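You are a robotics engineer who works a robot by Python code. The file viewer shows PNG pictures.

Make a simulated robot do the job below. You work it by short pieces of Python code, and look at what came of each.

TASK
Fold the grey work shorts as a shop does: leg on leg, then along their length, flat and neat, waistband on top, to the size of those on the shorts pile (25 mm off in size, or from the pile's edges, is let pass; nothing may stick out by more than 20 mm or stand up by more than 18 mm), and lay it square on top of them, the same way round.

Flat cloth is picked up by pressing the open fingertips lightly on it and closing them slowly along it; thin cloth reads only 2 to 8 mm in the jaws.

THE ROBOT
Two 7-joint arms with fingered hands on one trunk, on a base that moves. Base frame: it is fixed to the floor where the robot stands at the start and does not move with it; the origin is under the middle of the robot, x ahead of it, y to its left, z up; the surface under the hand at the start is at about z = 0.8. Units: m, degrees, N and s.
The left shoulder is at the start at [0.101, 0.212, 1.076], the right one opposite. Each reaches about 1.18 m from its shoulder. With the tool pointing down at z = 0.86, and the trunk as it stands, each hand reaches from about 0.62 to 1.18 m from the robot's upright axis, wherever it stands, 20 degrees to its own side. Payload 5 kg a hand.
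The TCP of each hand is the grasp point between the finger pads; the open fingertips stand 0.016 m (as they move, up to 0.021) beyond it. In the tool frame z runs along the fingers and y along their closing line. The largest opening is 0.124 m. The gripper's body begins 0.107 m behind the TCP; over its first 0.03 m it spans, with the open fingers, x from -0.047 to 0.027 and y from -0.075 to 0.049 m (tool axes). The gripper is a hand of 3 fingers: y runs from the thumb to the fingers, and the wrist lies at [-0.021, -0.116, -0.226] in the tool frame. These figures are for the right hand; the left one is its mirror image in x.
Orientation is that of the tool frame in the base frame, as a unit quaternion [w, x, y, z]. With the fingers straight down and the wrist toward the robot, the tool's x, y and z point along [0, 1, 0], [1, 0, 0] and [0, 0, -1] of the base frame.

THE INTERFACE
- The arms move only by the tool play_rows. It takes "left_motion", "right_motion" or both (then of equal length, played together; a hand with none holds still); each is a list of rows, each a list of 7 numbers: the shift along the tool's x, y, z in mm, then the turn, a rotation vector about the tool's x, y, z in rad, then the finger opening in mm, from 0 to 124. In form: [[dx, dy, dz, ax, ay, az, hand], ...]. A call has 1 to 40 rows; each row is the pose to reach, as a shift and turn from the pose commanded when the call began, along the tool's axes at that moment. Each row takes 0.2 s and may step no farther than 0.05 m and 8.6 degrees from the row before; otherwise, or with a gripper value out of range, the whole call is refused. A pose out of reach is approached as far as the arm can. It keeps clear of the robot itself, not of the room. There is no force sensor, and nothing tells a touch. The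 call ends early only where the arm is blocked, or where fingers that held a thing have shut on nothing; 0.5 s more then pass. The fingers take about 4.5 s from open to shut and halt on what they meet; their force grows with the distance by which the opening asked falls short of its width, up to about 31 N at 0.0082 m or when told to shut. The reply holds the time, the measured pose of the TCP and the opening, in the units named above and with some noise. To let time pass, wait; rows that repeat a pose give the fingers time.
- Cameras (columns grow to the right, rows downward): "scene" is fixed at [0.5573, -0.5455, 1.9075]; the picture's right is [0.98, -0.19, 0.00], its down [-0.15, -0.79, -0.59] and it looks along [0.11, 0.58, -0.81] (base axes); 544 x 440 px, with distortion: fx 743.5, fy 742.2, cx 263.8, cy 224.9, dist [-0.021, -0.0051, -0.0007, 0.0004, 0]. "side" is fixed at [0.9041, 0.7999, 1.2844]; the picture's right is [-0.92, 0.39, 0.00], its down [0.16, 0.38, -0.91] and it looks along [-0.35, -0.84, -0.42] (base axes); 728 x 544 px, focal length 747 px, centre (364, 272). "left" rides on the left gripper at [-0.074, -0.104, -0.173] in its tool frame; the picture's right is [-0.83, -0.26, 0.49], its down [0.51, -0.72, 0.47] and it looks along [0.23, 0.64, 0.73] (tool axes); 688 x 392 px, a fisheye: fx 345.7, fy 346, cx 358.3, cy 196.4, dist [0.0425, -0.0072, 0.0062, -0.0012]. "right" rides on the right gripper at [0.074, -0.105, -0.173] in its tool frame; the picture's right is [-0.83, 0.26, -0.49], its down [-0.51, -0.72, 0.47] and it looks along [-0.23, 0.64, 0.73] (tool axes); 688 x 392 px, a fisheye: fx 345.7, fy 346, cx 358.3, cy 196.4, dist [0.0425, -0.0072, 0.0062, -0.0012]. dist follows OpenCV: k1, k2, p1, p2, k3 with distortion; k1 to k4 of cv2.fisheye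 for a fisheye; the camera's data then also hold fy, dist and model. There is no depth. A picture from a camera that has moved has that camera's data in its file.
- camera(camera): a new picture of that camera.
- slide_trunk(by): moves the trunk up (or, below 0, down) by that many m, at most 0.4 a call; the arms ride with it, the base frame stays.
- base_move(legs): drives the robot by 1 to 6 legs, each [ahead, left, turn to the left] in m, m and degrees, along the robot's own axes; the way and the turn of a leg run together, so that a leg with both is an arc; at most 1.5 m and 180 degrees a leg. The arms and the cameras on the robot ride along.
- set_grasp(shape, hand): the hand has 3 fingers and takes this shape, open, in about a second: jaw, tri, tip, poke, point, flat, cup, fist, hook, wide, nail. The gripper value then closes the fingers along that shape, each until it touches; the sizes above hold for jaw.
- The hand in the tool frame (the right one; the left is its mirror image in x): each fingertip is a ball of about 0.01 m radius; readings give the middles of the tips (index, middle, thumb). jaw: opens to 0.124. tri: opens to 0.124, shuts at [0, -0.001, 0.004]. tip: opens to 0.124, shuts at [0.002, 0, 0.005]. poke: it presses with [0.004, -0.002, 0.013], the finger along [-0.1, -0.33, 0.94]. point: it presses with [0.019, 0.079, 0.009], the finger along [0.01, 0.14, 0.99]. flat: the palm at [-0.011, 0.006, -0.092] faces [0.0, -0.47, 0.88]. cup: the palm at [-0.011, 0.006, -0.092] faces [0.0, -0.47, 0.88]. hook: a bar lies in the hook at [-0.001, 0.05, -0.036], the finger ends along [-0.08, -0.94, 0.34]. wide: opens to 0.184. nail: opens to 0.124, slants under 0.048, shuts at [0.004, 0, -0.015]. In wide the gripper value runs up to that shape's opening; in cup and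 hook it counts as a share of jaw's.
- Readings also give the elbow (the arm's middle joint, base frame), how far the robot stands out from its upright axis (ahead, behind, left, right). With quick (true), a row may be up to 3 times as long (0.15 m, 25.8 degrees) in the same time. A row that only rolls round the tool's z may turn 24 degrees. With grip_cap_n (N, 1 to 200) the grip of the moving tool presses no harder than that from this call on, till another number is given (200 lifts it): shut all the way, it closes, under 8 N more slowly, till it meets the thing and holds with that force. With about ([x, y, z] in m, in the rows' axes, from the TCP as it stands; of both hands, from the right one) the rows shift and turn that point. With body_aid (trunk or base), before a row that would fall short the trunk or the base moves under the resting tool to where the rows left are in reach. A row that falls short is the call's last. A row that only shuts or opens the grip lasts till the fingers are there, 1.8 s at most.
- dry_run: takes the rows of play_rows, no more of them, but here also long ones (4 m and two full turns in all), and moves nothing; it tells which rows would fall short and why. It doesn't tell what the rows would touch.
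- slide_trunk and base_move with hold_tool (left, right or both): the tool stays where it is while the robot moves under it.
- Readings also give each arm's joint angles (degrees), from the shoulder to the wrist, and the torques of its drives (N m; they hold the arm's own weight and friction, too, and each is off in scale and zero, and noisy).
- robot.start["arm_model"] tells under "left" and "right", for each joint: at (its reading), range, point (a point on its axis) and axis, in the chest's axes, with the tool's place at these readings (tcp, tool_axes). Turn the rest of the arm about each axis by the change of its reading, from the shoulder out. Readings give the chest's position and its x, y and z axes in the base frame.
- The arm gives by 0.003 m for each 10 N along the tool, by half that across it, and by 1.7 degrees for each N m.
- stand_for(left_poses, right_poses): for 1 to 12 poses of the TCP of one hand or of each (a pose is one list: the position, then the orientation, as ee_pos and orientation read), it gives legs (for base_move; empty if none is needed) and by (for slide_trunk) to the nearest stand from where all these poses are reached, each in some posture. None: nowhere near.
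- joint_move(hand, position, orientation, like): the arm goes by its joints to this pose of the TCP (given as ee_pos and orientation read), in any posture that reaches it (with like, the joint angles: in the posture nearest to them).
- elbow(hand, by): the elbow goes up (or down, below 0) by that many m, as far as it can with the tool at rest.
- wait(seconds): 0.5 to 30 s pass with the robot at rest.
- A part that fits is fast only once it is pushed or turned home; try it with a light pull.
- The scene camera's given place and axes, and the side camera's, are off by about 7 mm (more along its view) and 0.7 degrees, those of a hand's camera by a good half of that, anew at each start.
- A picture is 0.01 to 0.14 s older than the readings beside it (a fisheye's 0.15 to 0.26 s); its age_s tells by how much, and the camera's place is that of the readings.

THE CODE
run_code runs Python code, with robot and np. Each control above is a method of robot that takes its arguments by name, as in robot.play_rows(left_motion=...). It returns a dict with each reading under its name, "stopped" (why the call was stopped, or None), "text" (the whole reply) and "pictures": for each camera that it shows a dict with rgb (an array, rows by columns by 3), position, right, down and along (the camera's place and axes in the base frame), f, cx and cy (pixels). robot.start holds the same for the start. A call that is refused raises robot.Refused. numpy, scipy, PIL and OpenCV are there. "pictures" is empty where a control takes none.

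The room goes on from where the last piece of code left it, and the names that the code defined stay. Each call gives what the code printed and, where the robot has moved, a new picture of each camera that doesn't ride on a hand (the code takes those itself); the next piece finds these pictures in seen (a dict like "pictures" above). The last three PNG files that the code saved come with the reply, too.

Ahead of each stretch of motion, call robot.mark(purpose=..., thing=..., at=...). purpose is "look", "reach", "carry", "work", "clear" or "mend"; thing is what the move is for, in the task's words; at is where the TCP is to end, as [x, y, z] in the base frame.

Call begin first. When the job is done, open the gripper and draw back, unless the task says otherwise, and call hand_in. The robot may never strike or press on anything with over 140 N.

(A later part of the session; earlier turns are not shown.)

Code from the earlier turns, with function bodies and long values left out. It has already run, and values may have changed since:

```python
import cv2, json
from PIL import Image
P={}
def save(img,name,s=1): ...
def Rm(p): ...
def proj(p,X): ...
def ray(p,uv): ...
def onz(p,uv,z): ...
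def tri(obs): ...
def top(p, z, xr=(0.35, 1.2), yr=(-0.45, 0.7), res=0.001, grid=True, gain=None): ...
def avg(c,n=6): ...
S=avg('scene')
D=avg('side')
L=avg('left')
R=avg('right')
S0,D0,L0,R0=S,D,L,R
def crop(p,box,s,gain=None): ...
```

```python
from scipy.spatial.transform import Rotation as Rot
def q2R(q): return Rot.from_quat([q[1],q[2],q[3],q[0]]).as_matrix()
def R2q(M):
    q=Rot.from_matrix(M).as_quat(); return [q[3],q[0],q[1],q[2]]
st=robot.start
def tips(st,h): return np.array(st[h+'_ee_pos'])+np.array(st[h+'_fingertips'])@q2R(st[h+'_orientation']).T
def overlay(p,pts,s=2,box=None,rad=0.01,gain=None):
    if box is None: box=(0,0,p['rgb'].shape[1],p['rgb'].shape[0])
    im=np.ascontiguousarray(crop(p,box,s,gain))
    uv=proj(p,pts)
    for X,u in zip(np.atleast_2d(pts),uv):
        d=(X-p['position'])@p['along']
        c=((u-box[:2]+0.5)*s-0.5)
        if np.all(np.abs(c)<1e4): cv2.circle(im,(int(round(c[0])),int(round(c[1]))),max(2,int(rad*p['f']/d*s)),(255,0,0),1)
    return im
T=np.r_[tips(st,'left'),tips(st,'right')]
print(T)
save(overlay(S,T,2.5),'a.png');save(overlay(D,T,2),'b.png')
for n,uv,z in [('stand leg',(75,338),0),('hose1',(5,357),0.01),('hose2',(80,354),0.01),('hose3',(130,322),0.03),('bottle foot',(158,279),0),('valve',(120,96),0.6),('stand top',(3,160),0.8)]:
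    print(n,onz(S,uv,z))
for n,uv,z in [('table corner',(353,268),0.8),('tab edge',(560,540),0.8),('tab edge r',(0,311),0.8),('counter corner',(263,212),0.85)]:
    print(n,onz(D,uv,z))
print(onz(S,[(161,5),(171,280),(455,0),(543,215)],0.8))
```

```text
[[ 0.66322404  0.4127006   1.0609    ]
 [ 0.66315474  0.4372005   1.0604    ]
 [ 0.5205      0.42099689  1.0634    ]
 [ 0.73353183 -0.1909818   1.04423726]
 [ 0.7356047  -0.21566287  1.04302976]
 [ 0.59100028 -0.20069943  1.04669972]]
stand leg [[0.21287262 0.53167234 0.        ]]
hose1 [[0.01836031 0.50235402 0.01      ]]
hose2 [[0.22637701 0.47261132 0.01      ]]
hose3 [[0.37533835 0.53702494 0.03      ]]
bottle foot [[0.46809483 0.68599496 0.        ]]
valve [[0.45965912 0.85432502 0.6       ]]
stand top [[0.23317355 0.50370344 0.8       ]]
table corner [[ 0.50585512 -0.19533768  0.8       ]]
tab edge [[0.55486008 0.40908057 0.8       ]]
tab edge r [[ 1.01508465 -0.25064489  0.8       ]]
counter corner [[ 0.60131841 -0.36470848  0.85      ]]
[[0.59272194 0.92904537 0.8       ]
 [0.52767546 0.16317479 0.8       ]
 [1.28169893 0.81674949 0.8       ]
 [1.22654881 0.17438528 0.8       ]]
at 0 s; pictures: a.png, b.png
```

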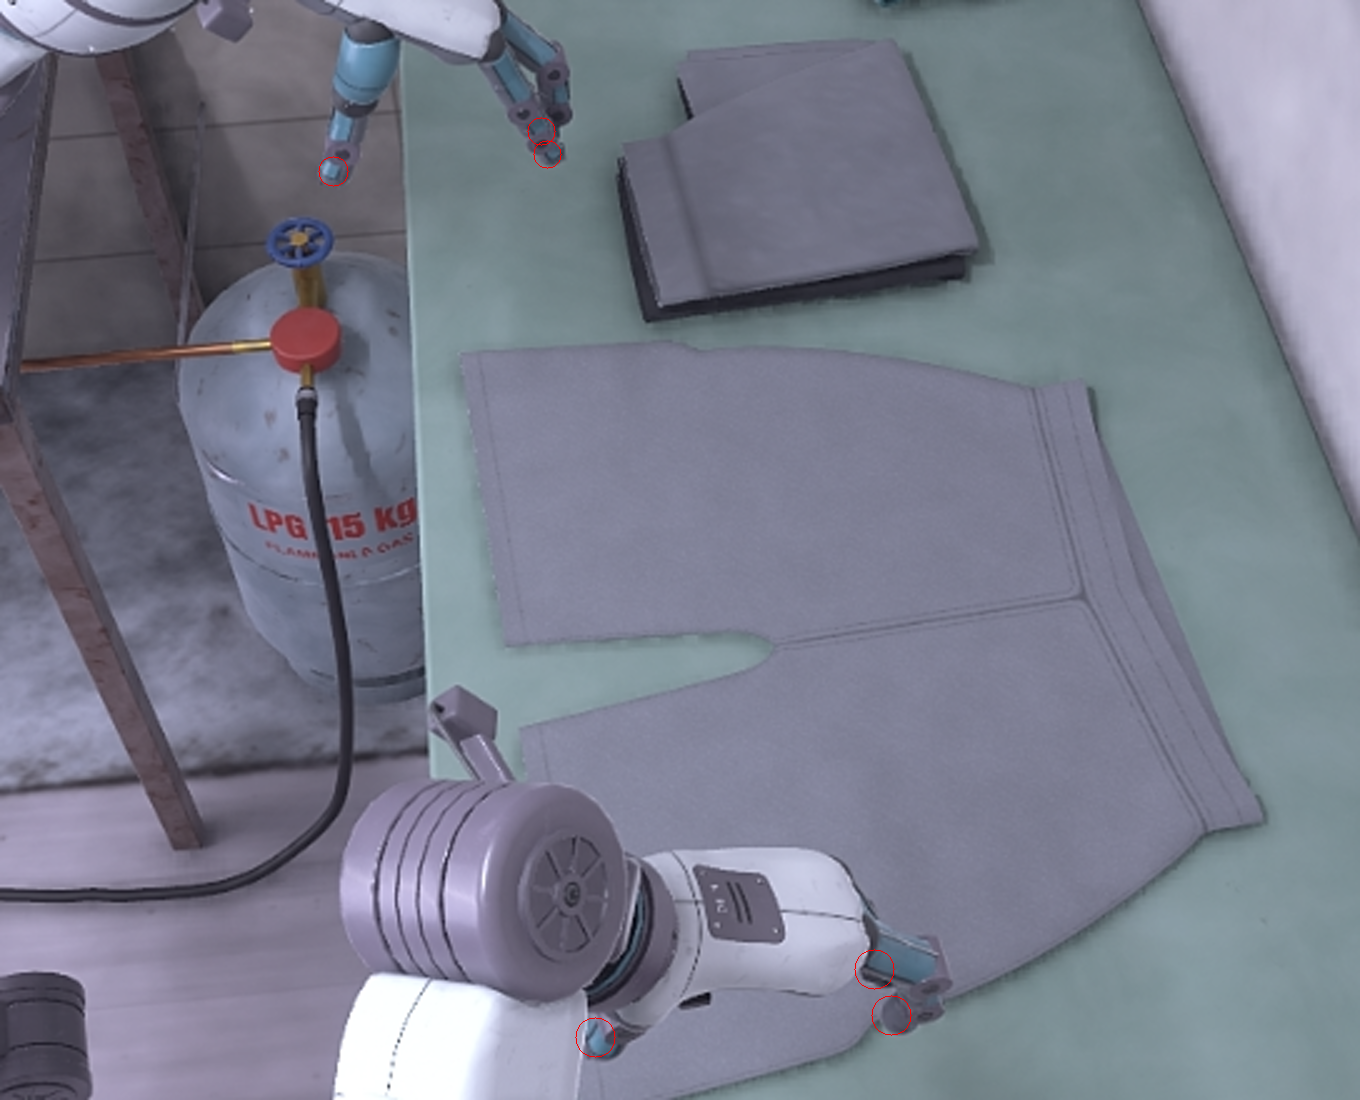

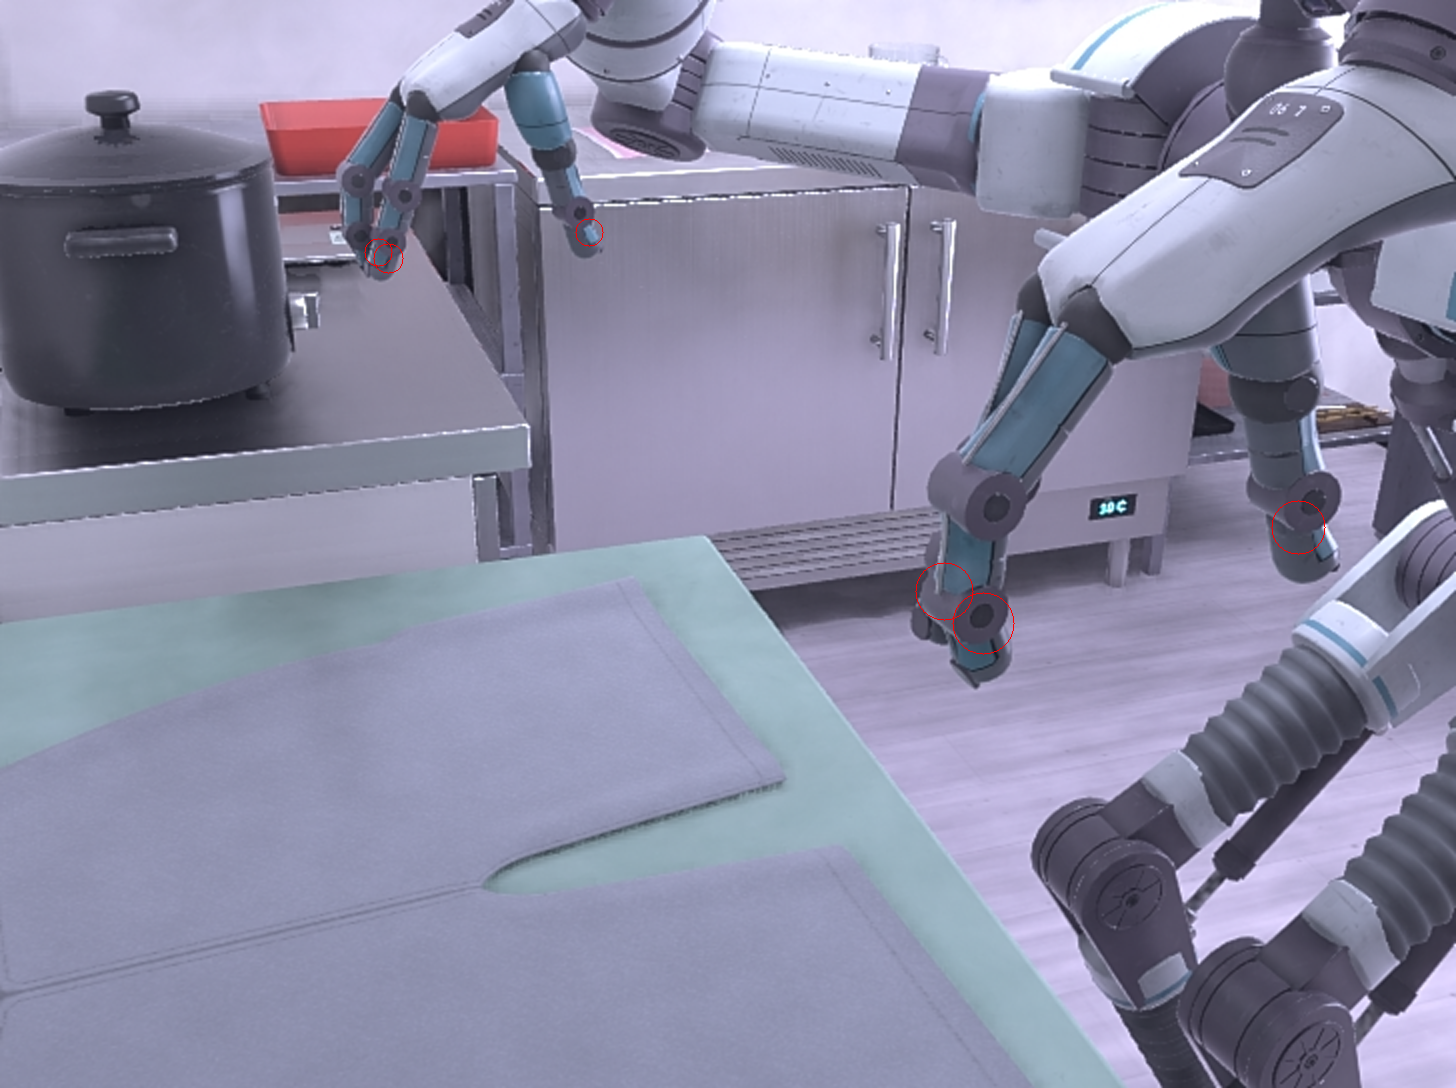

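```python
from scipy.optimize import least_squares
def adj(p,d):
    # d: 6 = shift in camera axes (m), rotation in camera axes (rad)
    q=dict(p); M=Rm(p); 
    q['position']=np.array(p['position'])+d[:3]@M
    M2=Rot.from_rotvec(d[3:]).as_matrix().T@M
    q['right'],q['down'],q['along']=M2; return q
def px(u,v,s): return np.array([(u+0.5)/s-0.5,(v+0.5)/s-0.5])
cams={'S':S0,'D':D0,'L':L0,'R':R0}
pts={
 'crotch':dict(S=px(776,648,2.5),D=px(483,885,2),L=px(1127,262,2),R=px(155,238,2)),
 'hemiL':dict(S=px(506,646,2.5),D=px(843,845,2),L=px(1247,493,2)),
 'hemiR':dict(S=px(520,729,2.5),D=px(786,778,2),L=px(1335,436,2)),
 'hemoR':dict(D=px(634,578,2),R=px(388,742,2)),
 'hemoL':dict(S=px(461,354,2.5),L=px(845,711,2)),
 'wmid':dict(S=px(1084,597,2.5),L=px(972,117,2),R=px(346,85,2)),
 'wR':dict(S=px(1264,820,2.5),R=px(558,158,2)),
 'wL':dict(S=px(1086,382,2.5),L=px(776,177,2)),
 'wRb':dict(S=px(1205,833,2.5),R=px(541,181,2),L=px(1112,13,2)),
 'notchL':dict(S=px(700,350,2.5),L=px(793,457,2)),
 'notchR':dict(S=px(877,1022,2.5),R=px(486,455,2),D=px(388,640,2)),
 'pilefoot':dict(S=px(200+230*7,901,7),L=px(793+250*6,845+120*6,6)),
 'piletop':dict(S=px(240+230*7,853,7),L=px(745+250*6,770+120*6,6)),
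 'pilefar':dict(S=px(1126+230*7,688,7),L=px(476+250*6,100+120*6,6)),
}
known=[(T[1],'D',px(982,655,2)),(T[2],'D',px(1300,555,2)),(T[3],'D',px(380,265,2)),(T[5],'D',px(586,243,2)),
       (T[0],'S',px(552,152,2.5)),(T[2],'S',px(334,171,2.5)),(T[4],'S',px(898,1017,2.5)),(T[5],'S',px(602,1040,2.5)),
       (T[0],'L',px(684,375,2)),(T[1],'L',px(632,407,2)),(T[3],'R',px(742,355,2)),(T[4],'R',px(797,385,2)),(T[5],'R',px(630,752,2))]
names=list(pts); X0=np.array([tri([(cams[c],uv) for c,uv in pts[n].items()])[0] for n in names])
flat=['crotch','hemiL','hemiR','hemoR','hemoL','notchL','notchR']
def unpack(v):
    d={c:v[6*i:6*i+6] for i,c in enumerate('SDLR')}
    return d,v[24:27],v[27:30],v[30],v[31:].reshape(-1,3)
def res(v):
    d,oL,oR,zc,X=unpack(v); r=[]
    C={c:adj(cams[c],d[c]) for c in d}
    C['L']['position']=C['L']['position']+oL; C['R']['position']=C['R']['position']+oR
    for c in 'SD': r+=list(d[c][:3]/[0.005,0.005,0.008])+list(d[c][3:]/np.radians(0.5))
    for c in 'LR': r+=list(d[c][:3]/0.003)+list(d[c][3:]/np.radians(0.35))
    r+=list(oL/0.0025)+list(oR/0.0025)
    for n,x in zip(names,X):
        for c,uv in pts[n].items(): r+=list((proj(C[c],x)[0]-uv)/(1.5 if 'notch' in n else 0.8))
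        if n in flat: r.append((x[2]-zc)/0.001)
    for x,c,uv in known:
        o=oL if x[1]>0 else oR
        r+=list((proj(C[c],x+o)[0]-uv)/(2.0 if c!='S' else 1.0))
    return np.array(r)
v0=np.r_[np.zeros(30),0.8,X0.ravel()]
sol=least_squares(res,v0,loss='soft_l1')
d,oL,oR,zc,X=unpack(sol.x)
for c in d: print(c,np.round(d[c][:3]*1000,1),np.round(np.degrees(d[c][3:]),2))
cov=np.linalg.inv(sol.jac.T@sol.jac)
print('oL',oL,'oR',oR,'zc',zc,np.sqrt(cov[30,30]),'cost',sol.cost)
for n,x in zip(names,X): print(n,np.round(x,4))
CAL={'scene':d['S'],'side':d['D'],'left':d['L'],'right':d['R']}
def cam(c,n=4): return adj(avg(c,n),CAL[c])
S,D,L,R=[adj(p,CAL[c]) for p,c in zip((S0,D0,L0,R0),('scene','side','left','right'))]
save(top(S,zc,xr=(0.45,1.2),yr=(-0.25,0.85),res=0.0008,gain=(20,1.5)),'a.png')
save(top(R,zc,xr=(0.45,1.2),yr=(-0.25,0.85),res=0.0008,gain=(20,1.5)),'b.png')
```

```text
S [-0.4 -1.8  0.3] [-0.11 -0.13  0.16]
D [ 2.3 -7.7  6.3] [ 0.03 -0.09 -0.16]
L [ 0.2 -2.9  7. ] [ 0.06 -0.08  0.4 ]
R [4.4 2.2 3.1] [-0.32 -0.03 -0.05]
oL [ 0.0005323   0.00154767 -0.00093649] oR [ 0.00032813 -0.00120133 -0.00010581] zc 0.8033563060357469 0.0027685971195722265 cost 19.283051364913465
crotch [0.7719 0.1583 0.8032]
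hemiL [0.5839 0.198  0.8032]
hemiR [0.5831 0.1266 0.8027]
hemoR [ 0.5792 -0.1558  0.8037]
hemoL [0.5882 0.4806 0.8035]
wmid [1.0015 0.1589 0.8019]
wR [ 1.0611 -0.0397  0.8049]
wL [1.0652 0.3485 0.8149]
wRb [ 1.02   -0.0416  0.8061]
notchL [0.7773 0.4491 0.8034]
notchR [ 0.7685 -0.128   0.8037]
pilefoot [0.7402 0.4877 0.8043]
piletop [0.7523 0.4856 0.8253]
pilefar [1.017  0.4932 0.8329]
at 0 s; pictures: a.png, b.png
```

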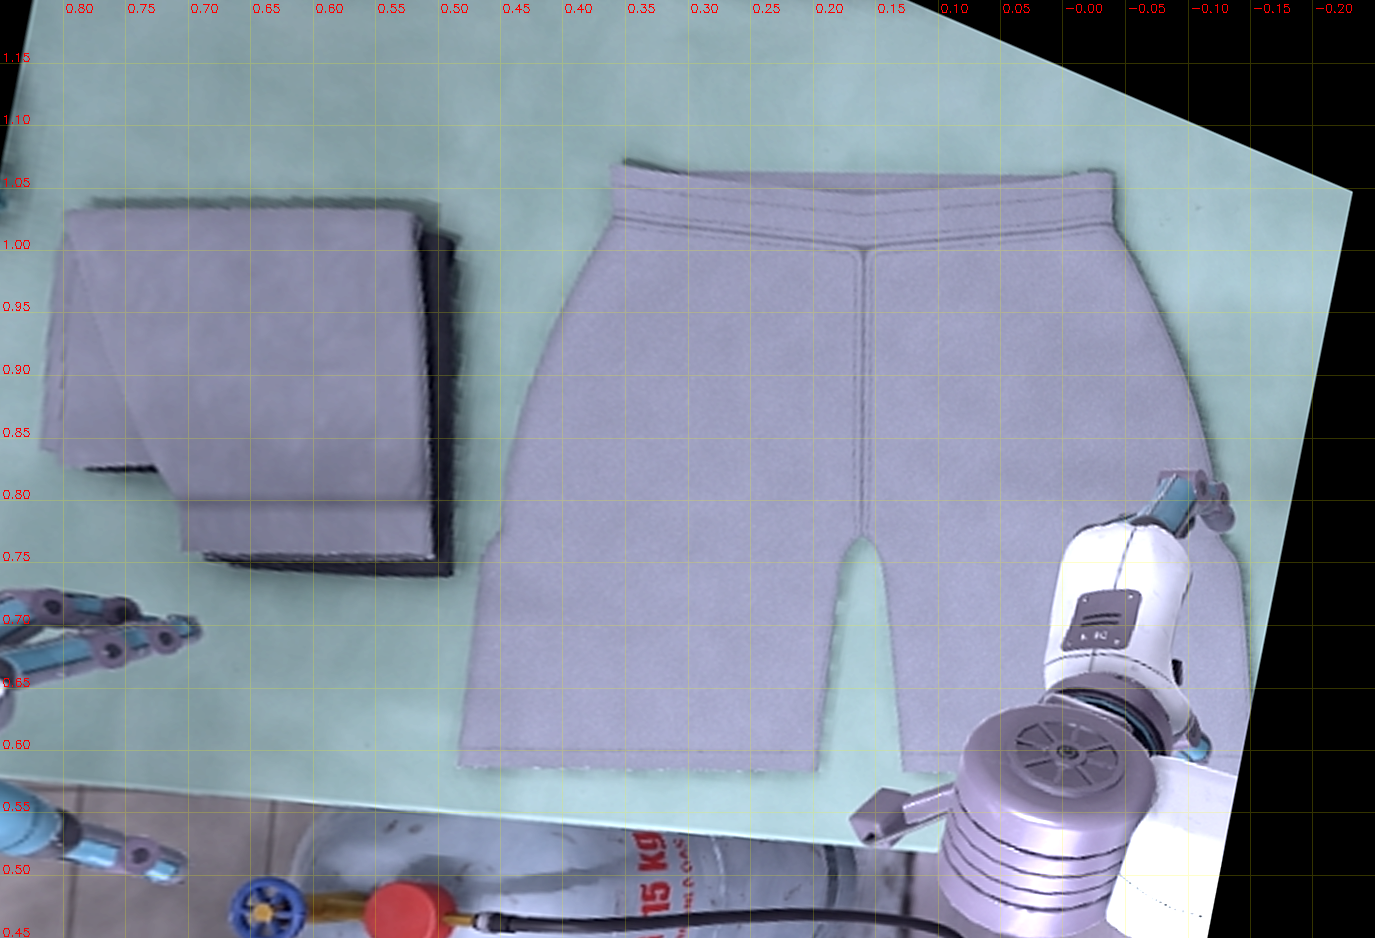

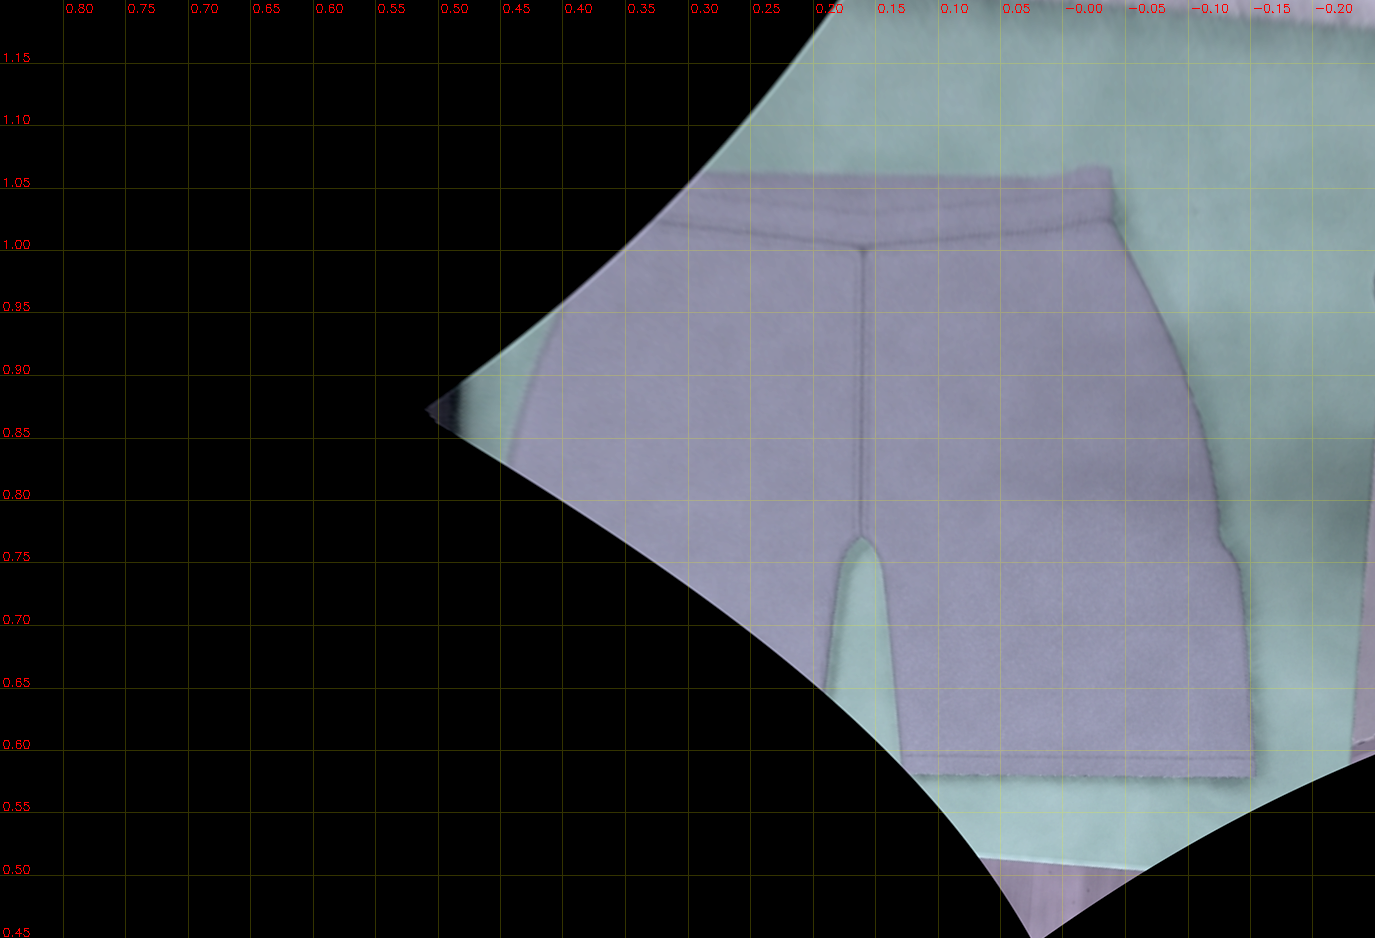

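```python
R0m=np.array([[0,1,0],[1,0,0],[0,0,-1]],float).T
def ori(yaw=0,roll=0,pitch=0):
    # yaw about base z; roll>0 leans the wrist to the left (+y) about the closing line; pitch>0 leans the wrist back toward the thumb side
    return Rot.from_euler('z',yaw,degrees=True).as_matrix()@Rot.from_euler('x',-roll,degrees=True).as_matrix()@Rot.from_euler('y',-pitch,degrees=True).as_matrix()@R0m
def cur(st,h): return np.array(st[h+'_ee_pos']),q2R(st[h+'_orientation'])
def rows(c,poses):
    p0,M0=c; out=[]
    for p,M,g in poses:
        out.append([float(a) for a in list(M0.T@(np.array(p)-p0)*1000)+list(Rot.from_matrix(M0.T@M).as_rotvec())+[g]])
    return out
print(ori(0,30,0)[:,2],ori(0,0,30)[:,2])
def arc(x,y0,y1,n,z0=0.815,r0=-30,r1=40,yaw0=0,yaw1=0):
    out=[]
    for a in np.linspace(0,np.pi,n):
        r=(y1-y0)/2; f=a/np.pi
        out.append(([x,(y0+y1)/2-r*np.cos(a),z0+r*np.sin(a)],ori(yaw0+(yaw1-yaw0)*f,r0+(r1-r0)*f),40))
    return out
PL=arc(0.62,-0.135,0.45,7);PR=arc(1.03,-0.02,0.34,7)
r=robot.dry_run(left_motion=rows(cur(st,'left'),PL),right_motion=rows(cur(st,'right'),PR));print(r['text'])
def PQ(ps): return [[float(a) for a in list(p)+R2q(M)] for p,M,g in ps]
r=robot.stand_for(left_poses=PQ(PL),right_poses=PQ(PR));print(r['text'])
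r=robot.stand_for(left_poses=PQ(PR),right_poses=PQ(PL));print(r['text'])
```

```text
[ 0.        -0.5       -0.8660254] [ 0.5        0.        -0.8660254]
right hand would fall short: row 5, 6, 7 (row 5: joint 2 at its end (1 is at the shoulder); short by 0.062 m and 8.0 degrees; no clear posture reaches the last pose from here; it does with the base 0.141 m ahead and 0.141 to the left and the trunk moved by -0.15; with body_aid the robot looks for a place from which the rows are in reach)
left fingertips at the last pose, as now bent (base frame): [[0.691, 0.441, 0.818], [0.691, 0.459, 0.801], [0.548, 0.449, 0.814]]
right fingertips at the last pose, as now bent (base frame): [[1.101, 0.344, 0.806], [1.102, 0.324, 0.821], [0.958, 0.338, 0.813]]
legs: [[0.225, -0.075, 0.0], [0.0, 0.0, 60.0]]
by: -0.2
legs: [[0.3, 0.225, 0.0], [0.0, 0.0, -90.0]]
by: -0.1
at 0 s; pictures: scene, side
```

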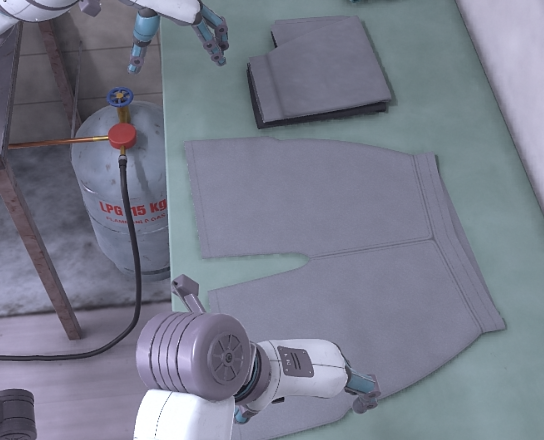

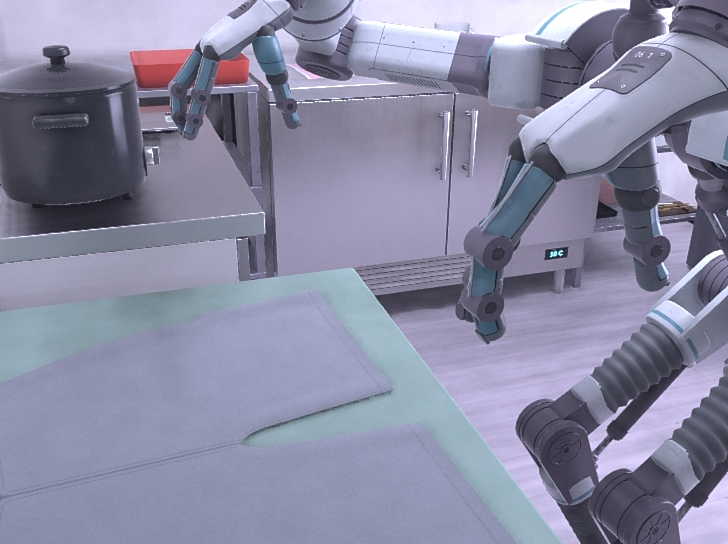

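```python
import time
AM=robot.start['arm_model']
CH0=(np.array(st['chest position']),np.array(st['chest axes']).T)
print(CH0[1]@np.array(AM['left']['tcp'])+CH0[0])
def rod(a,t):
    K=np.array([[0,-a[2],a[1]],[a[2],0,-a[0]],[-a[1],a[0],0]]);return np.eye(3)+np.sin(t)*K+(1-np.cos(t))*K@K
def fk(h,q):
    m=AM[h];M=np.eye(3);t=np.zeros(3);ps=[];ax=[]
    for i in range(7):
        a=np.array(m['axis'][i]);a=a/np.linalg.norm(a);p=np.array(m['point'][i])
        ps.append(M@p+t);ax.append(M@a)
        Ri=rod(a,np.radians(q[i]-m['at'][i]));t=t+M@(p-Ri@p);M=M@Ri
    return M@np.array(m['tcp'])+t,M@np.array(m['tool_axes']).T,np.array(ps),np.array(ax)
def ik(h,p,M,q,it=60):
    lim=np.array(AM[h]['range']);mid=lim.mean(1);half=(lim[:,1]-lim[:,0])/2;q=np.array(q,float)
    for k in range(it):
        t,A,ps,ax=fk(h,q)
        e=np.r_[p-t,0.3*Rot.from_matrix(M@A.T).as_rotvec()]
        J=np.r_[np.cross(ax,t-ps).T,0.3*ax.T]
        u=(q-mid)/half
        Ji=J.T@np.linalg.inv(J@J.T+1e-4*np.eye(6))
        dq=Ji@e+((np.eye(7)-Ji@J)@(-0.15*u**5) if k<it-10 else 0)
        dq*=min(1,0.25/(np.abs(dq).max()+1e-9))
        q=np.clip(q+np.degrees(dq),lim[:,0]+2,lim[:,1]-2)
    t,A,ps,ax=fk(h,q)
    return q,np.linalg.norm(np.r_[p-t,0.3*Rot.from_matrix(M@A.T).as_rotvec()]),ps
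def tobase(ps,b):
    Z=Rot.from_euler('z',b[2],degrees=True).as_matrix()
    return [(Z.T@(np.array(p)-[b[0],b[1],0]),Z.T@M,g) for p,M,g in ps]
def dry(b,PL,PR,show=True):
    kw={}
    if PL: kw['left_motion']=rows(cur(st,'left'),tobase(PL,b))
    if PR: kw['right_motion']=rows(cur(st,'right'),tobase(PR,b))
    t=robot.dry_run(**kw)['text']
    t=' | '.join(l[:150] for l in t.split('\n') if 'fingertips at' not in l)
    if show: print(b,t)
    return t
t0=time.time()
PL=arc(0.625,-0.135,0.455,7,r0=0,r1=55);PR=arc(1.01,-0.025,0.34,7,r0=0,r1=40)
for b in [(0,0,0),(0,0,15),(0.05,0.05,15),(0.1,0.05,20),(0.1,0,30),(0.05,0.1,10)]:
    dry(b,PL,PR)
print(time.time()-t0)
for uv,y in [((565,450),-0.1),((660,520),0.1)]:
    dd=ray(D,uv)[0];print('knee',D['position']+dd*(y-D['position'][1])/dd[1])
```

```text
[0.59231801 0.4212     1.06590507]
(0, 0, 0) right hand would fall short: row 5, 6, 7 (row 5: joint 2 at its end (1 is at the shoulder); short by 0.071 m and 5.0 degrees; no clear posture reaches
(0, 0, 15) right hand would fall short: row 6, 7 (row 6: the arm is stretched; short by 0.056 m and 4.0 degrees; no clear posture reaches the last pose from here
(0.05, 0.05, 15) every row is in reach
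(0.1, 0.05, 20) left hand would fall short: row 1 (row 1: joint 4 at its end (1 is at the shoulder); short by 0.562 m and 14.0 degrees; another posture of the arm rea
(0.1, 0, 30) left hand would fall short: row 1 (row 1: joint 4 at its end (1 is at the shoulder); short by 0.62 m and 21.0 degrees; another posture of the arm reac
(0.05, 0.1, 10) every row is in reach
2.807084560394287
knee [ 0.12167178 -0.1         0.4127166 ]
knee [0.07726055 0.1        0.40068894]
at 0 s; pictures: scene, side
```

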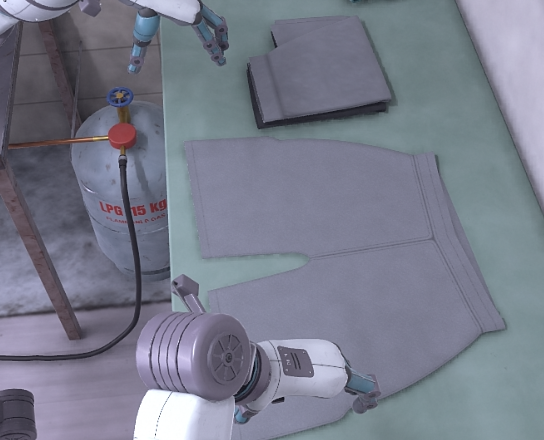

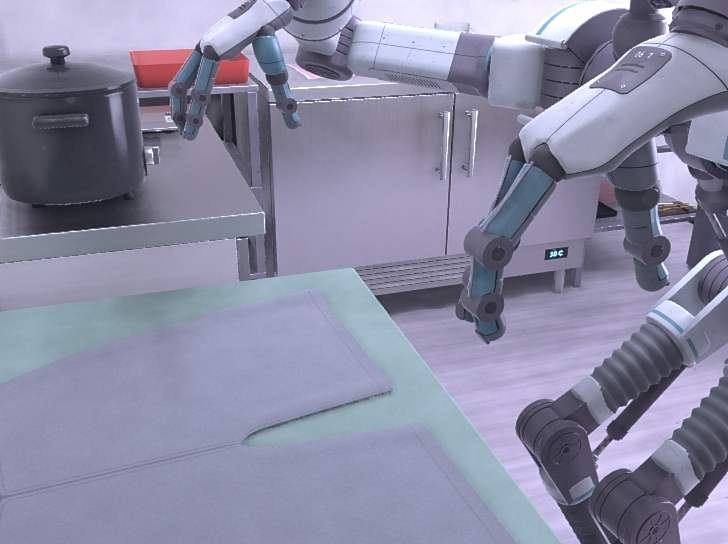

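```python
print('counter',tri([(D,px(528,427,2)),(R,px(735,690,2))]))
for z in (0.8,0.85,0.9):
    print(z,'counter corner',onz(D,px(528,427,2),z)[0].round(3),'pot feet',onz(D,[px(75,412,2),px(260,398,2)],z).round(3).tolist(), 'R view',onz(R,[px(1062,690,2),px(770,700,2),px(745,783,2)],z).round(3).tolist())
def segd(a,b,c,d):
    s=np.linspace(0,1,12)[:,None];A=a+(b-a)*s;B=c+(d-c)*s
    return np.linalg.norm(A[:,None]-B[None],axis=2).min()
def sim(b,PL,PR,q0=None,CH=CH0,show=False):
    q={h:np.array(st[h+'_joint angles']) for h in('left','right')} if q0 is None else dict(q0)
    Z=Rot.from_euler('z',b[2],degrees=True).as_matrix();o=np.array([b[0],b[1],0])
    out=[]
    for i in range(len(PL)):
        seg={};row=[]
        for h,Pp in(('left',PL),('right',PR)):
            p,M,g=tobase([Pp[i]],b)[0]
            q[h],e,ps=ik(h,CH[1].T@(p-CH[0]),CH[1].T@M,q[h])
            W=(ps@CH[1].T+CH[0])@Z.T+o; tp=np.array(Pp[i][0]);Mw=Pp[i][1]
            sg=1 if h=='right' else -1
            seg[h]=[(W[1],W[3]),(W[3],W[5]),(W[5],tp+Mw@[0,0.02,-0.09]),(tp+Mw@[0,0.02,-0.09],tp),(W[6],tp+Mw@[sg*0.074,-0.104,-0.173])]
            lim=np.array(AM[h]['range']);mg=np.minimum(q[h]-lim[:,0],lim[:,1]-q[h])
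            row+=[e,mg.min(),mg.argmin()+1,W[3]]
        dm=min(segd(*s1,*s2) for s1 in seg['left'] for s2 in seg['right'])
        out.append((row,dm))
        if show: print(i,'L e%.3f m%.0f j%d'%tuple(row[:3]),row[3].round(2),'R e%.3f m%.0f j%d'%tuple(row[4:7]),row[7].round(2),'d %.2f'%dm)
    return 'Lerr %.3f Lmarg %.0f Rerr %.3f Rmarg %.0f dist %.2f'%(max(r[0] for r,_ in out),min(r[1] for r,_ in out),max(r[4] for r,_ in out),min(r[5] for r,_ in out),min(d for _,d in out))
PL=arc(0.645,-0.135,0.455,5,r0=0,r1=55);PR=arc(1.0,-0.02,0.34,5,r0=0,r1=40)
for b in [(0.05,0.05,15),(0.05,-0.1,25),(0.1,-0.15,30),(0.1,-0.2,35),(0.15,-0.25,35),(0.15,-0.25,45),(0.1,-0.25,40)]:
    print(b,sim(b,PL,PR,show=b in[(0.05,0.05,15),(0.1,-0.2,35)]));dry(b,PL,PR)
```

```text
counter (array([ 0.64288391, -0.28145038,  0.90185853]), [array([-14.8,  -7.5]), array([-19.1,  16.1])])
0.8 counter corner [ 0.56  -0.512  0.8  ] pot feet [[0.956, -0.72, 0.8], [0.785, -0.695, 0.8]] R view [[0.826, -0.717, 0.8], [0.705, -0.379, 0.8], [0.643, -0.376, 0.8]]
0.85 counter corner [ 0.595 -0.379  0.85 ] pot feet [[0.95, -0.565, 0.85], [0.797, -0.543, 0.85]] R view [[0.795, -0.648, 0.85], [0.688, -0.349, 0.85], [0.633, -0.347, 0.85]]
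0.9 counter corner [ 0.63  -0.245  0.9  ] pot feet [[0.944, -0.411, 0.9], [0.808, -0.391, 0.9]] R view [[0.763, -0.579, 0.9], [0.67, -0.32, 0.9], [0.623, -0.319, 0.9]]
0 L e0.000 m18 j2 [0.57 0.33 1.08] R e0.000 m39 j5 [ 0.61 -0.39  1.05] d 0.14
1 L e0.000 m25 j4 [0.53 0.46 1.17] R e0.000 m32 j6 [ 0.64 -0.32  1.14] d 0.15
2 L e0.000 m19 j4 [0.39 0.66 1.11] R e0.000 m25 j6 [ 0.66 -0.17  1.2 ] d 0.18
3 L e0.000 m23 j4 [0.18 0.75 1.01] R e0.000 m24 j6 [0.65 0.01 1.18] d 0.22
4 L e0.000 m35 j4 [0.09 0.73 0.91] R e0.000 m10 j2 [0.61 0.13 1.07] d 0.23
(0.05, 0.05, 15) Lerr 0.000 Lmarg 18 Rerr 0.000 Rmarg 10 dist 0.14
(0.05, 0.05, 15) every row is in reach
(0.05, -0.1, 25) Lerr 0.000 Lmarg 23 Rerr 0.047 Rmarg 2 dist 0.17
(0.05, -0.1, 25) right hand would fall short: row 5 (row 5: the arm is stretched; short by 0.104 m and 8.0 degrees; no clear posture reaches the last pose from here; i
(0.1, -0.15, 30) Lerr 0.000 Lmarg 17 Rerr 0.035 Rmarg 9 dist 0.18
(0.1, -0.15, 30) left hand would fall short: row 1 (row 1: joint 4 at its end (1 is at the shoulder); short by 0.404 m and 17.0 degrees; another posture of the arm rea | right hand would fall short: row 5 (row 5: the arm is stretched; short by 0.066 m and 5.0 degrees; the last pose is in reach with the trunk moved by -
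0 L e0.000 m19 j4 [0.44 0.32 1.03] R e0.000 m34 j6 [ 0.76 -0.47  1.06] d 0.19
1 L e0.000 m20 j4 [0.35 0.41 1.12] R e0.000 m22 j6 [ 0.77 -0.38  1.15] d 0.20
2 L e0.000 m32 j4 [0.21 0.49 1.07] R e0.000 m18 j6 [ 0.75 -0.21  1.21] d 0.21
3 L e0.000 m39 j6 [0.14 0.49 0.98] R e0.000 m20 j6 [ 0.66 -0.    1.14] d 0.22
4 L e0.000 m35 j6 [0.14 0.45 0.85] R e0.050 m2 j4 [0.57 0.08 1.04] d 0.23
(0.1, -0.2, 35) Lerr 0.000 Lmarg 19 Rerr 0.050 Rmarg 2 dist 0.19
(0.1, -0.2, 35) right hand would fall short: row 5 (row 5: the arm is stretched; short by 0.105 m and 8.0 degrees; no clear posture reaches the last pose from here; i
(0.15, -0.25, 35) Lerr 0.000 Lmarg 10 Rerr 0.064 Rmarg 9 dist 0.21
(0.15, -0.25, 35) left hand would fall short: row 1 (row 1: joint 4 at its end (1 is at the shoulder); short by 0.396 m and 21.0 degrees; another posture of the arm rea | right hand would fall short: row 5 (row 5: the arm is stretched; short by 0.125 m and 9.0 degrees; no clear posture reaches the last pose from here; i
(0.15, -0.25, 45) Lerr 0.000 Lmarg 16 Rerr 0.027 Rmarg 13 dist 0.19
(0.15, -0.25, 45) left hand would fall short: row 1 (row 1: joint 4 at its end (1 is at the shoulder); short by 0.482 m and 29.0 degrees; another posture of the arm rea | right hand would fall short: row 5 (row 5: the arm is stretched; short by 0.047 m and 3.0 degrees; the last pose is in reach with the trunk moved by -
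(0.1, -0.25, 40) Lerr 0.000 Lmarg 20 Rerr 0.070 Rmarg 13 dist 0.20
(0.1, -0.25, 40) right hand would fall short: row 4, 5 (row 4: the arm is stretched; short by 0.006 m and 0.0 degrees; no clear posture reaches the last pose from here
at 0 s; pictures: scene, side
```

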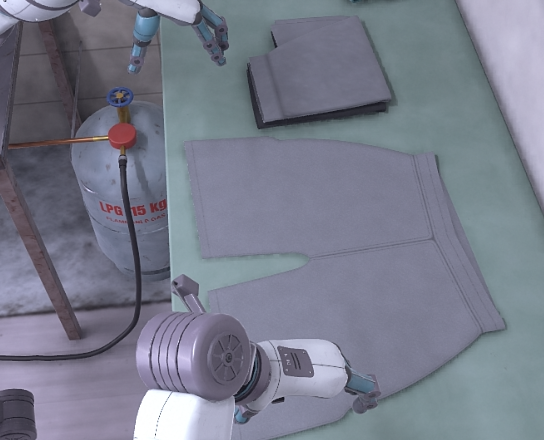

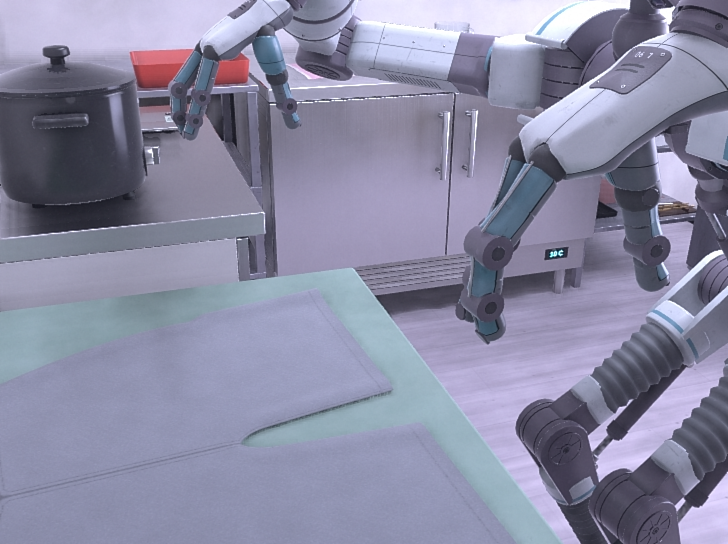

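```python
PL=arc(0.645,-0.135,0.44,7,r0=0,r1=50);PR=arc(1.0,-0.02,0.325,7,r0=0,r1=40)
pre=lambda ps:[(np.array(ps[0][0])+[0.02,0.15,0.15],ps[0][1],50)]+ps
for b in [(0.05,0,15),(0.06,-0.02,20),(0.08,-0.04,22),(0.08,-0.02,18),(0.1,-0.05,20),(0.1,-0.08,25),(0.1,0,12)]:
    print(b,sim(b,PL,PR,show=b in[(0.08,-0.02,18)]));dry(b,pre(PL),[PR[0]]+PR)
```

```text
(0.05, 0, 15) Lerr 0.000 Lmarg 19 Rerr 0.088 Rmarg 2 dist 0.15
(0.05, 0, 15) right hand would fall short: row 8 (row 8: joint 5 at its end (1 is at the shoulder); short by 0.02 m and 2.0 degrees; the last pose is in reach with 
(0.06, -0.02, 20) Lerr 0.000 Lmarg 21 Rerr 0.000 Rmarg 8 dist 0.15
(0.06, -0.02, 20) every row is in reach
(0.08, -0.04, 22) Lerr 0.000 Lmarg 19 Rerr 0.000 Rmarg 11 dist 0.15
(0.08, -0.04, 22) every row is in reach
0 L e0.000 m23 j6 [0.58 0.33 1.08] R e0.000 m37 j5 [ 0.66 -0.42  1.06] d 0.15
1 L e0.000 m21 j4 [0.54 0.4  1.16] R e0.000 m33 j6 [ 0.68 -0.38  1.11] d 0.17
2 L e0.000 m17 j4 [0.47 0.52 1.16] R e0.000 m26 j6 [ 0.7  -0.3   1.17] d 0.18
3 L e0.000 m17 j4 [0.35 0.63 1.1 ] R e0.000 m23 j6 [ 0.7  -0.19  1.21] d 0.19
4 L e0.000 m21 j4 [0.22 0.68 1.04] R e0.000 m22 j6 [ 0.69 -0.08  1.2 ] d 0.21
5 L e0.000 m28 j4 [0.12 0.69 1.  ] R e0.000 m18 j2 [0.66 0.03 1.14] d 0.23
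6 L e0.000 m37 j4 [0.09 0.66 0.91] R e0.000 m8 j2 [0.62 0.1  1.06] d 0.23
(0.08, -0.02, 18) Lerr 0.000 Lmarg 17 Rerr 0.000 Rmarg 8 dist 0.15
(0.08, -0.02, 18) every row is in reach
(0.1, -0.05, 20) Lerr 0.000 Lmarg 15 Rerr 0.000 Rmarg 7 dist 0.16
(0.1, -0.05, 20) every row is in reach
(0.1, -0.08, 25) Lerr 0.000 Lmarg 17 Rerr 0.000 Rmarg 10 dist 0.16
(0.1, -0.08, 25) every row is in reach
(0.1, 0, 12) Lerr 0.000 Lmarg 11 Rerr 0.000 Rmarg 3 dist 0.15
(0.1, 0, 12) every row is in reach
at 0 s; pictures: scene, side
```

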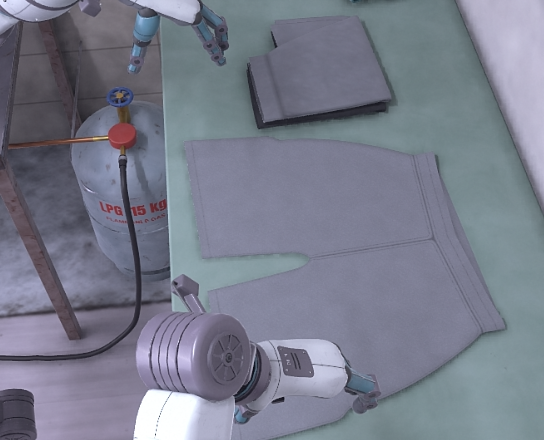

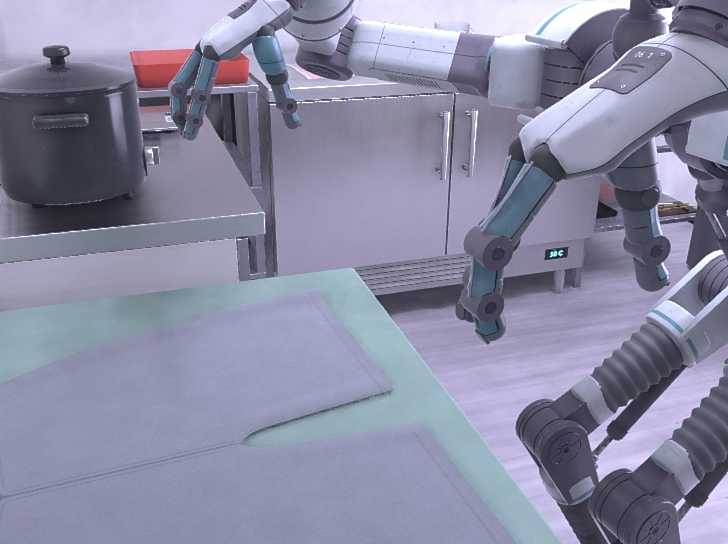

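```python
from scipy.spatial.transform import Slerp
from scipy.interpolate import PchipInterpolator, CubicSpline
CMD={h:cur(st,h) for h in('left','right')}
GR={'left':124,'right':124}
LOG=[]
def show(r,hs=('left','right')):
    print('t',r['time'],'stopped',r['stopped'],'base',r['robot x, y, heading'],'chest',r['chest position'])
    for h in hs:
        p,M=cur(r,h)
        print(h,p,'err mm',np.round((p-CMD[h][0])*1000,1),'deg',np.round(np.degrees(Rot.from_matrix(M@CMD[h][1].T).as_rotvec()),1),'open',r[h+'_opening'],'elbow',r[h+'_elbow'])
        print('   tips',r[h+'_fingertips'],'q',r[h+'_joint angles'],'tau',r[h+'_joint torques'])
def play(PL=None,PR=None,quiet=False,**kw):
    global st
    if PL is not None and PR is not None:
        n=max(len(PL),len(PR));PL=PL+[PL[-1]]*(n-len(PL));PR=PR+[PR[-1]]*(n-len(PR))
    if PL is not None: kw['left_motion']=rows(CMD['left'],PL)
    if PR is not None: kw['right_motion']=rows(CMD['right'],PR)
    r=robot.play_rows(**kw);st=r;LOG.append(r)
    for h,Pp in(('left',PL),('right',PR)):
        if Pp is not None: CMD[h]=(np.array(Pp[-1][0],float),Pp[-1][1]);GR[h]=Pp[-1][2]
    if r['stopped'] or 'short' in r['text']: print(r['text'])
    if not quiet: show(r)
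    return r
def dryc(PL=None,PR=None):
    kw={}
    if PL is not None and PR is not None:
        n=max(len(PL),len(PR));PL=PL+[PL[-1]]*(n-len(PL));PR=PR+[PR[-1]]*(n-len(PR))
    if PL is not None: kw['left_motion']=rows(CMD['left'],PL)
    if PR is not None: kw['right_motion']=rows(CMD['right'],PR)
    t=robot.dry_run(**kw)['text'];t=' | '.join(l for l in t.split('\n') if 'fingertips at' not in l);print('dry:',t);return 'every row' in t
def path(h,wps,n,ease=True,start=None):
    # smooth path from the commanded pose through waypoints (pos, rot, opening) in n rows
    W=[start or (CMD[h][0],CMD[h][1],GR[h])]+list(wps)
    Pp=np.array([w[0] for w in W],float);Rr=Rot.from_matrix([w[1] for w in W])
    dd=np.maximum(np.linalg.norm(np.diff(Pp,axis=0),axis=1),0.3*(Rr[1:]*Rr[:-1].inv()).magnitude())+1e-6
    s=np.r_[0,np.cumsum(dd)];s/=s[-1]
    f=PchipInterpolator(s,Pp);sl=Slerp(s,Rr)
    u=np.arange(1,n+1)/n
    if ease: u=0.4*u+0.6*(0.5-0.5*np.cos(np.pi*u))
    u=np.clip(u,0,1)
    return [(f(a),sl(a).as_matrix(),float(np.interp(a,s,[w[2] for w in W]))) for a in u]
def steps(h,Pp):
    W=[(CMD[h][0],CMD[h][1],0)]+Pp
    return round(max(np.linalg.norm(np.array(a[0])-b[0]) for a,b in zip(W,W[1:])),3),round(max(np.degrees(Rot.from_matrix(a[1].T@b[1]).magnitude()) for a,b in zip(W,W[1:])),1)
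def resync(r):
    global st
    st=r
    for h in CMD: CMD[h]=cur(r,h)
B1=(0.08,-0.05,22)
tl=tobase([([0.66,0.08,0.98],ori(),80)],B1);tr=tobase([([0.99,0.0,0.96],ori(),80)],B1)
PL=path('left',tl,16);PR=path('right',tr,16)
print(steps('left',PL),steps('right',PR),tl[0][0],tr[0][0])
if dryc(PL,PR):
    robot.mark(purpose='reach',thing="grey work shorts: hem and waistband corners of the right leg",at=[0.63,-0.133,0.82])
    r=play(PL,PR)
    if not r['stopped']:
        # an arc leg: way and turn run together
        a=np.radians(22);V=np.array([[np.sin(a),-(1-np.cos(a))],[1-np.cos(a),np.sin(a)]])/a
        leg=np.linalg.solve(V,np.array(B1[:2])-r['robot x, y, heading'][:2]);print(leg)
        r=robot.base_move(legs=[[float(leg[0]),float(leg[1]),22.0]]);resync(r);show(r)
```

```text
(np.float64(0.044), np.float64(1.9)) (np.float64(0.02), np.float64(1.9)) [ 0.58646549 -0.09673792  0.98      ] [ 0.86246764 -0.29453281  0.96      ]
dry: every row is in reach
t 3.9 stopped None base [0.0048, -0.0013, 0.2] chest [0.0855, 0.0003, 1.0877]
left [ 0.5871 -0.0965  0.9801] err mm [0.6 0.2 0.1] deg [-0.3  0.1  0.2] open 0.0787 elbow [0.551, 0.379, 1.0548]
   tips [[-0.0078, 0.0497, 0.0049], [0.0149, 0.05, 0.0053], [0.0, -0.0506, 0.0033]] q [122.3, 24.4, -67.2, 127.0, 62.6, -100.2, 72.1] tau [36.21, 2.52, 17.71, -2.51, -1.15, 0.55, -0.22]
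right [ 0.8624 -0.2941  0.96  ] err mm [-0.1  0.4  0. ] deg [ 0.   0.2 -0.2] open 0.081 elbow [0.434, -0.557, 1.0611]
   tips [[0.0082, 0.05, 0.0052], [-0.0154, 0.0497, 0.0056], [0.0001, -0.0499, 0.0039]] q [122.0, 50.1, -70.1, 98.0, -124.9, 91.5, -116.2] tau [50.79, 5.7, 15.84, 1.87, -0.91, 0.03, 0.03]
[ 0.06492407 -0.06253755]
t 5.8 stopped None base [0.0757, -0.0511, 22.1] chest [0.1552, -0.0158, 1.0876]
left [0.657  0.0812 0.9796] err mm [0. 0. 0.] deg [0. 0. 0.] open 0.0787 elbow [0.446, 0.508, 1.0559]
   tips [[-0.0078, 0.0497, 0.0049], [0.0149, 0.05, 0.0053], [0.0, -0.0506, 0.0033]] q [122.4, 24.3, -67.3, 127.0, 62.5, -100.3, 72.0] tau [37.45, 2.44, 17.97, -2.85, -1.14, 0.55, -0.23]
right [9.859e-01 1.000e-04 9.593e-01] err mm [0. 0. 0.] deg [0. 0. 0.] open 0.081 elbow [0.685, -0.404, 1.061]
   tips [[0.0082, 0.05, 0.0052], [-0.0154, 0.0497, 0.0056], [0.0002, -0.051, 0.0047]] q [122.0, 50.2, -70.1, 98.1, -125.0, 91.4, -116.2] tau [51.85, 5.07, 17.13, 0.85, -0.78, 0.06, -0.05]
at 6 s; pictures: scene, side
```

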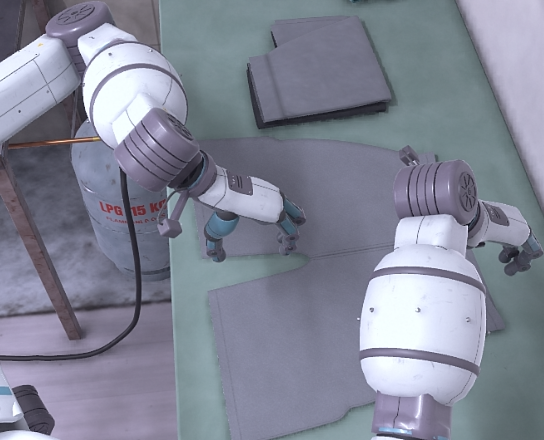

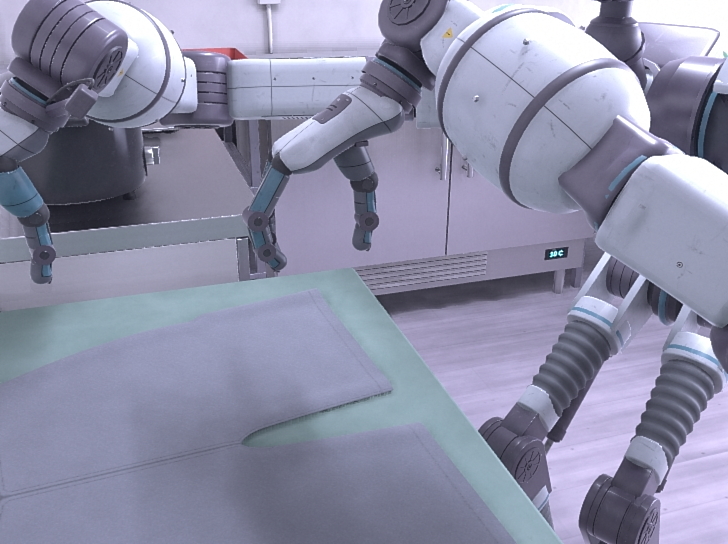

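```python
S1,D1,L1,R1=[cam(c) for c in('scene','side','left','right')]
st1=st
save(L1['rgb'],'a.png',2);save(R1['rgb'],'b.png',2)
a=top(L1,0.803,xr=(0.5,1.15),yr=(-0.25,0.45),res=0.001,gain=(20,1.6));b=top(R1,0.803,xr=(0.5,1.15),yr=(-0.25,0.45),res=0.001,gain=(20,1.6))
save(np.hstack([a,b]),'c.png')
T1=np.r_[tips(st,'left'),tips(st,'right')];print(T1)
```

```text
[[ 7.06721866e-01  7.35406250e-02  9.74700000e-01]
 [ 7.06957650e-01  9.62413828e-02  9.74300000e-01]
 [ 6.06400202e-01  8.10568603e-02  9.76300000e-01]
 [ 1.03591557e+00  8.15112209e-03  9.54017775e-01]
 [ 1.03554827e+00 -1.54484759e-02  9.53651627e-01]
 [ 9.34894163e-01  4.37682767e-04  9.54671760e-01]]
at 6 s; pictures: a.png, b.png, c.png
```

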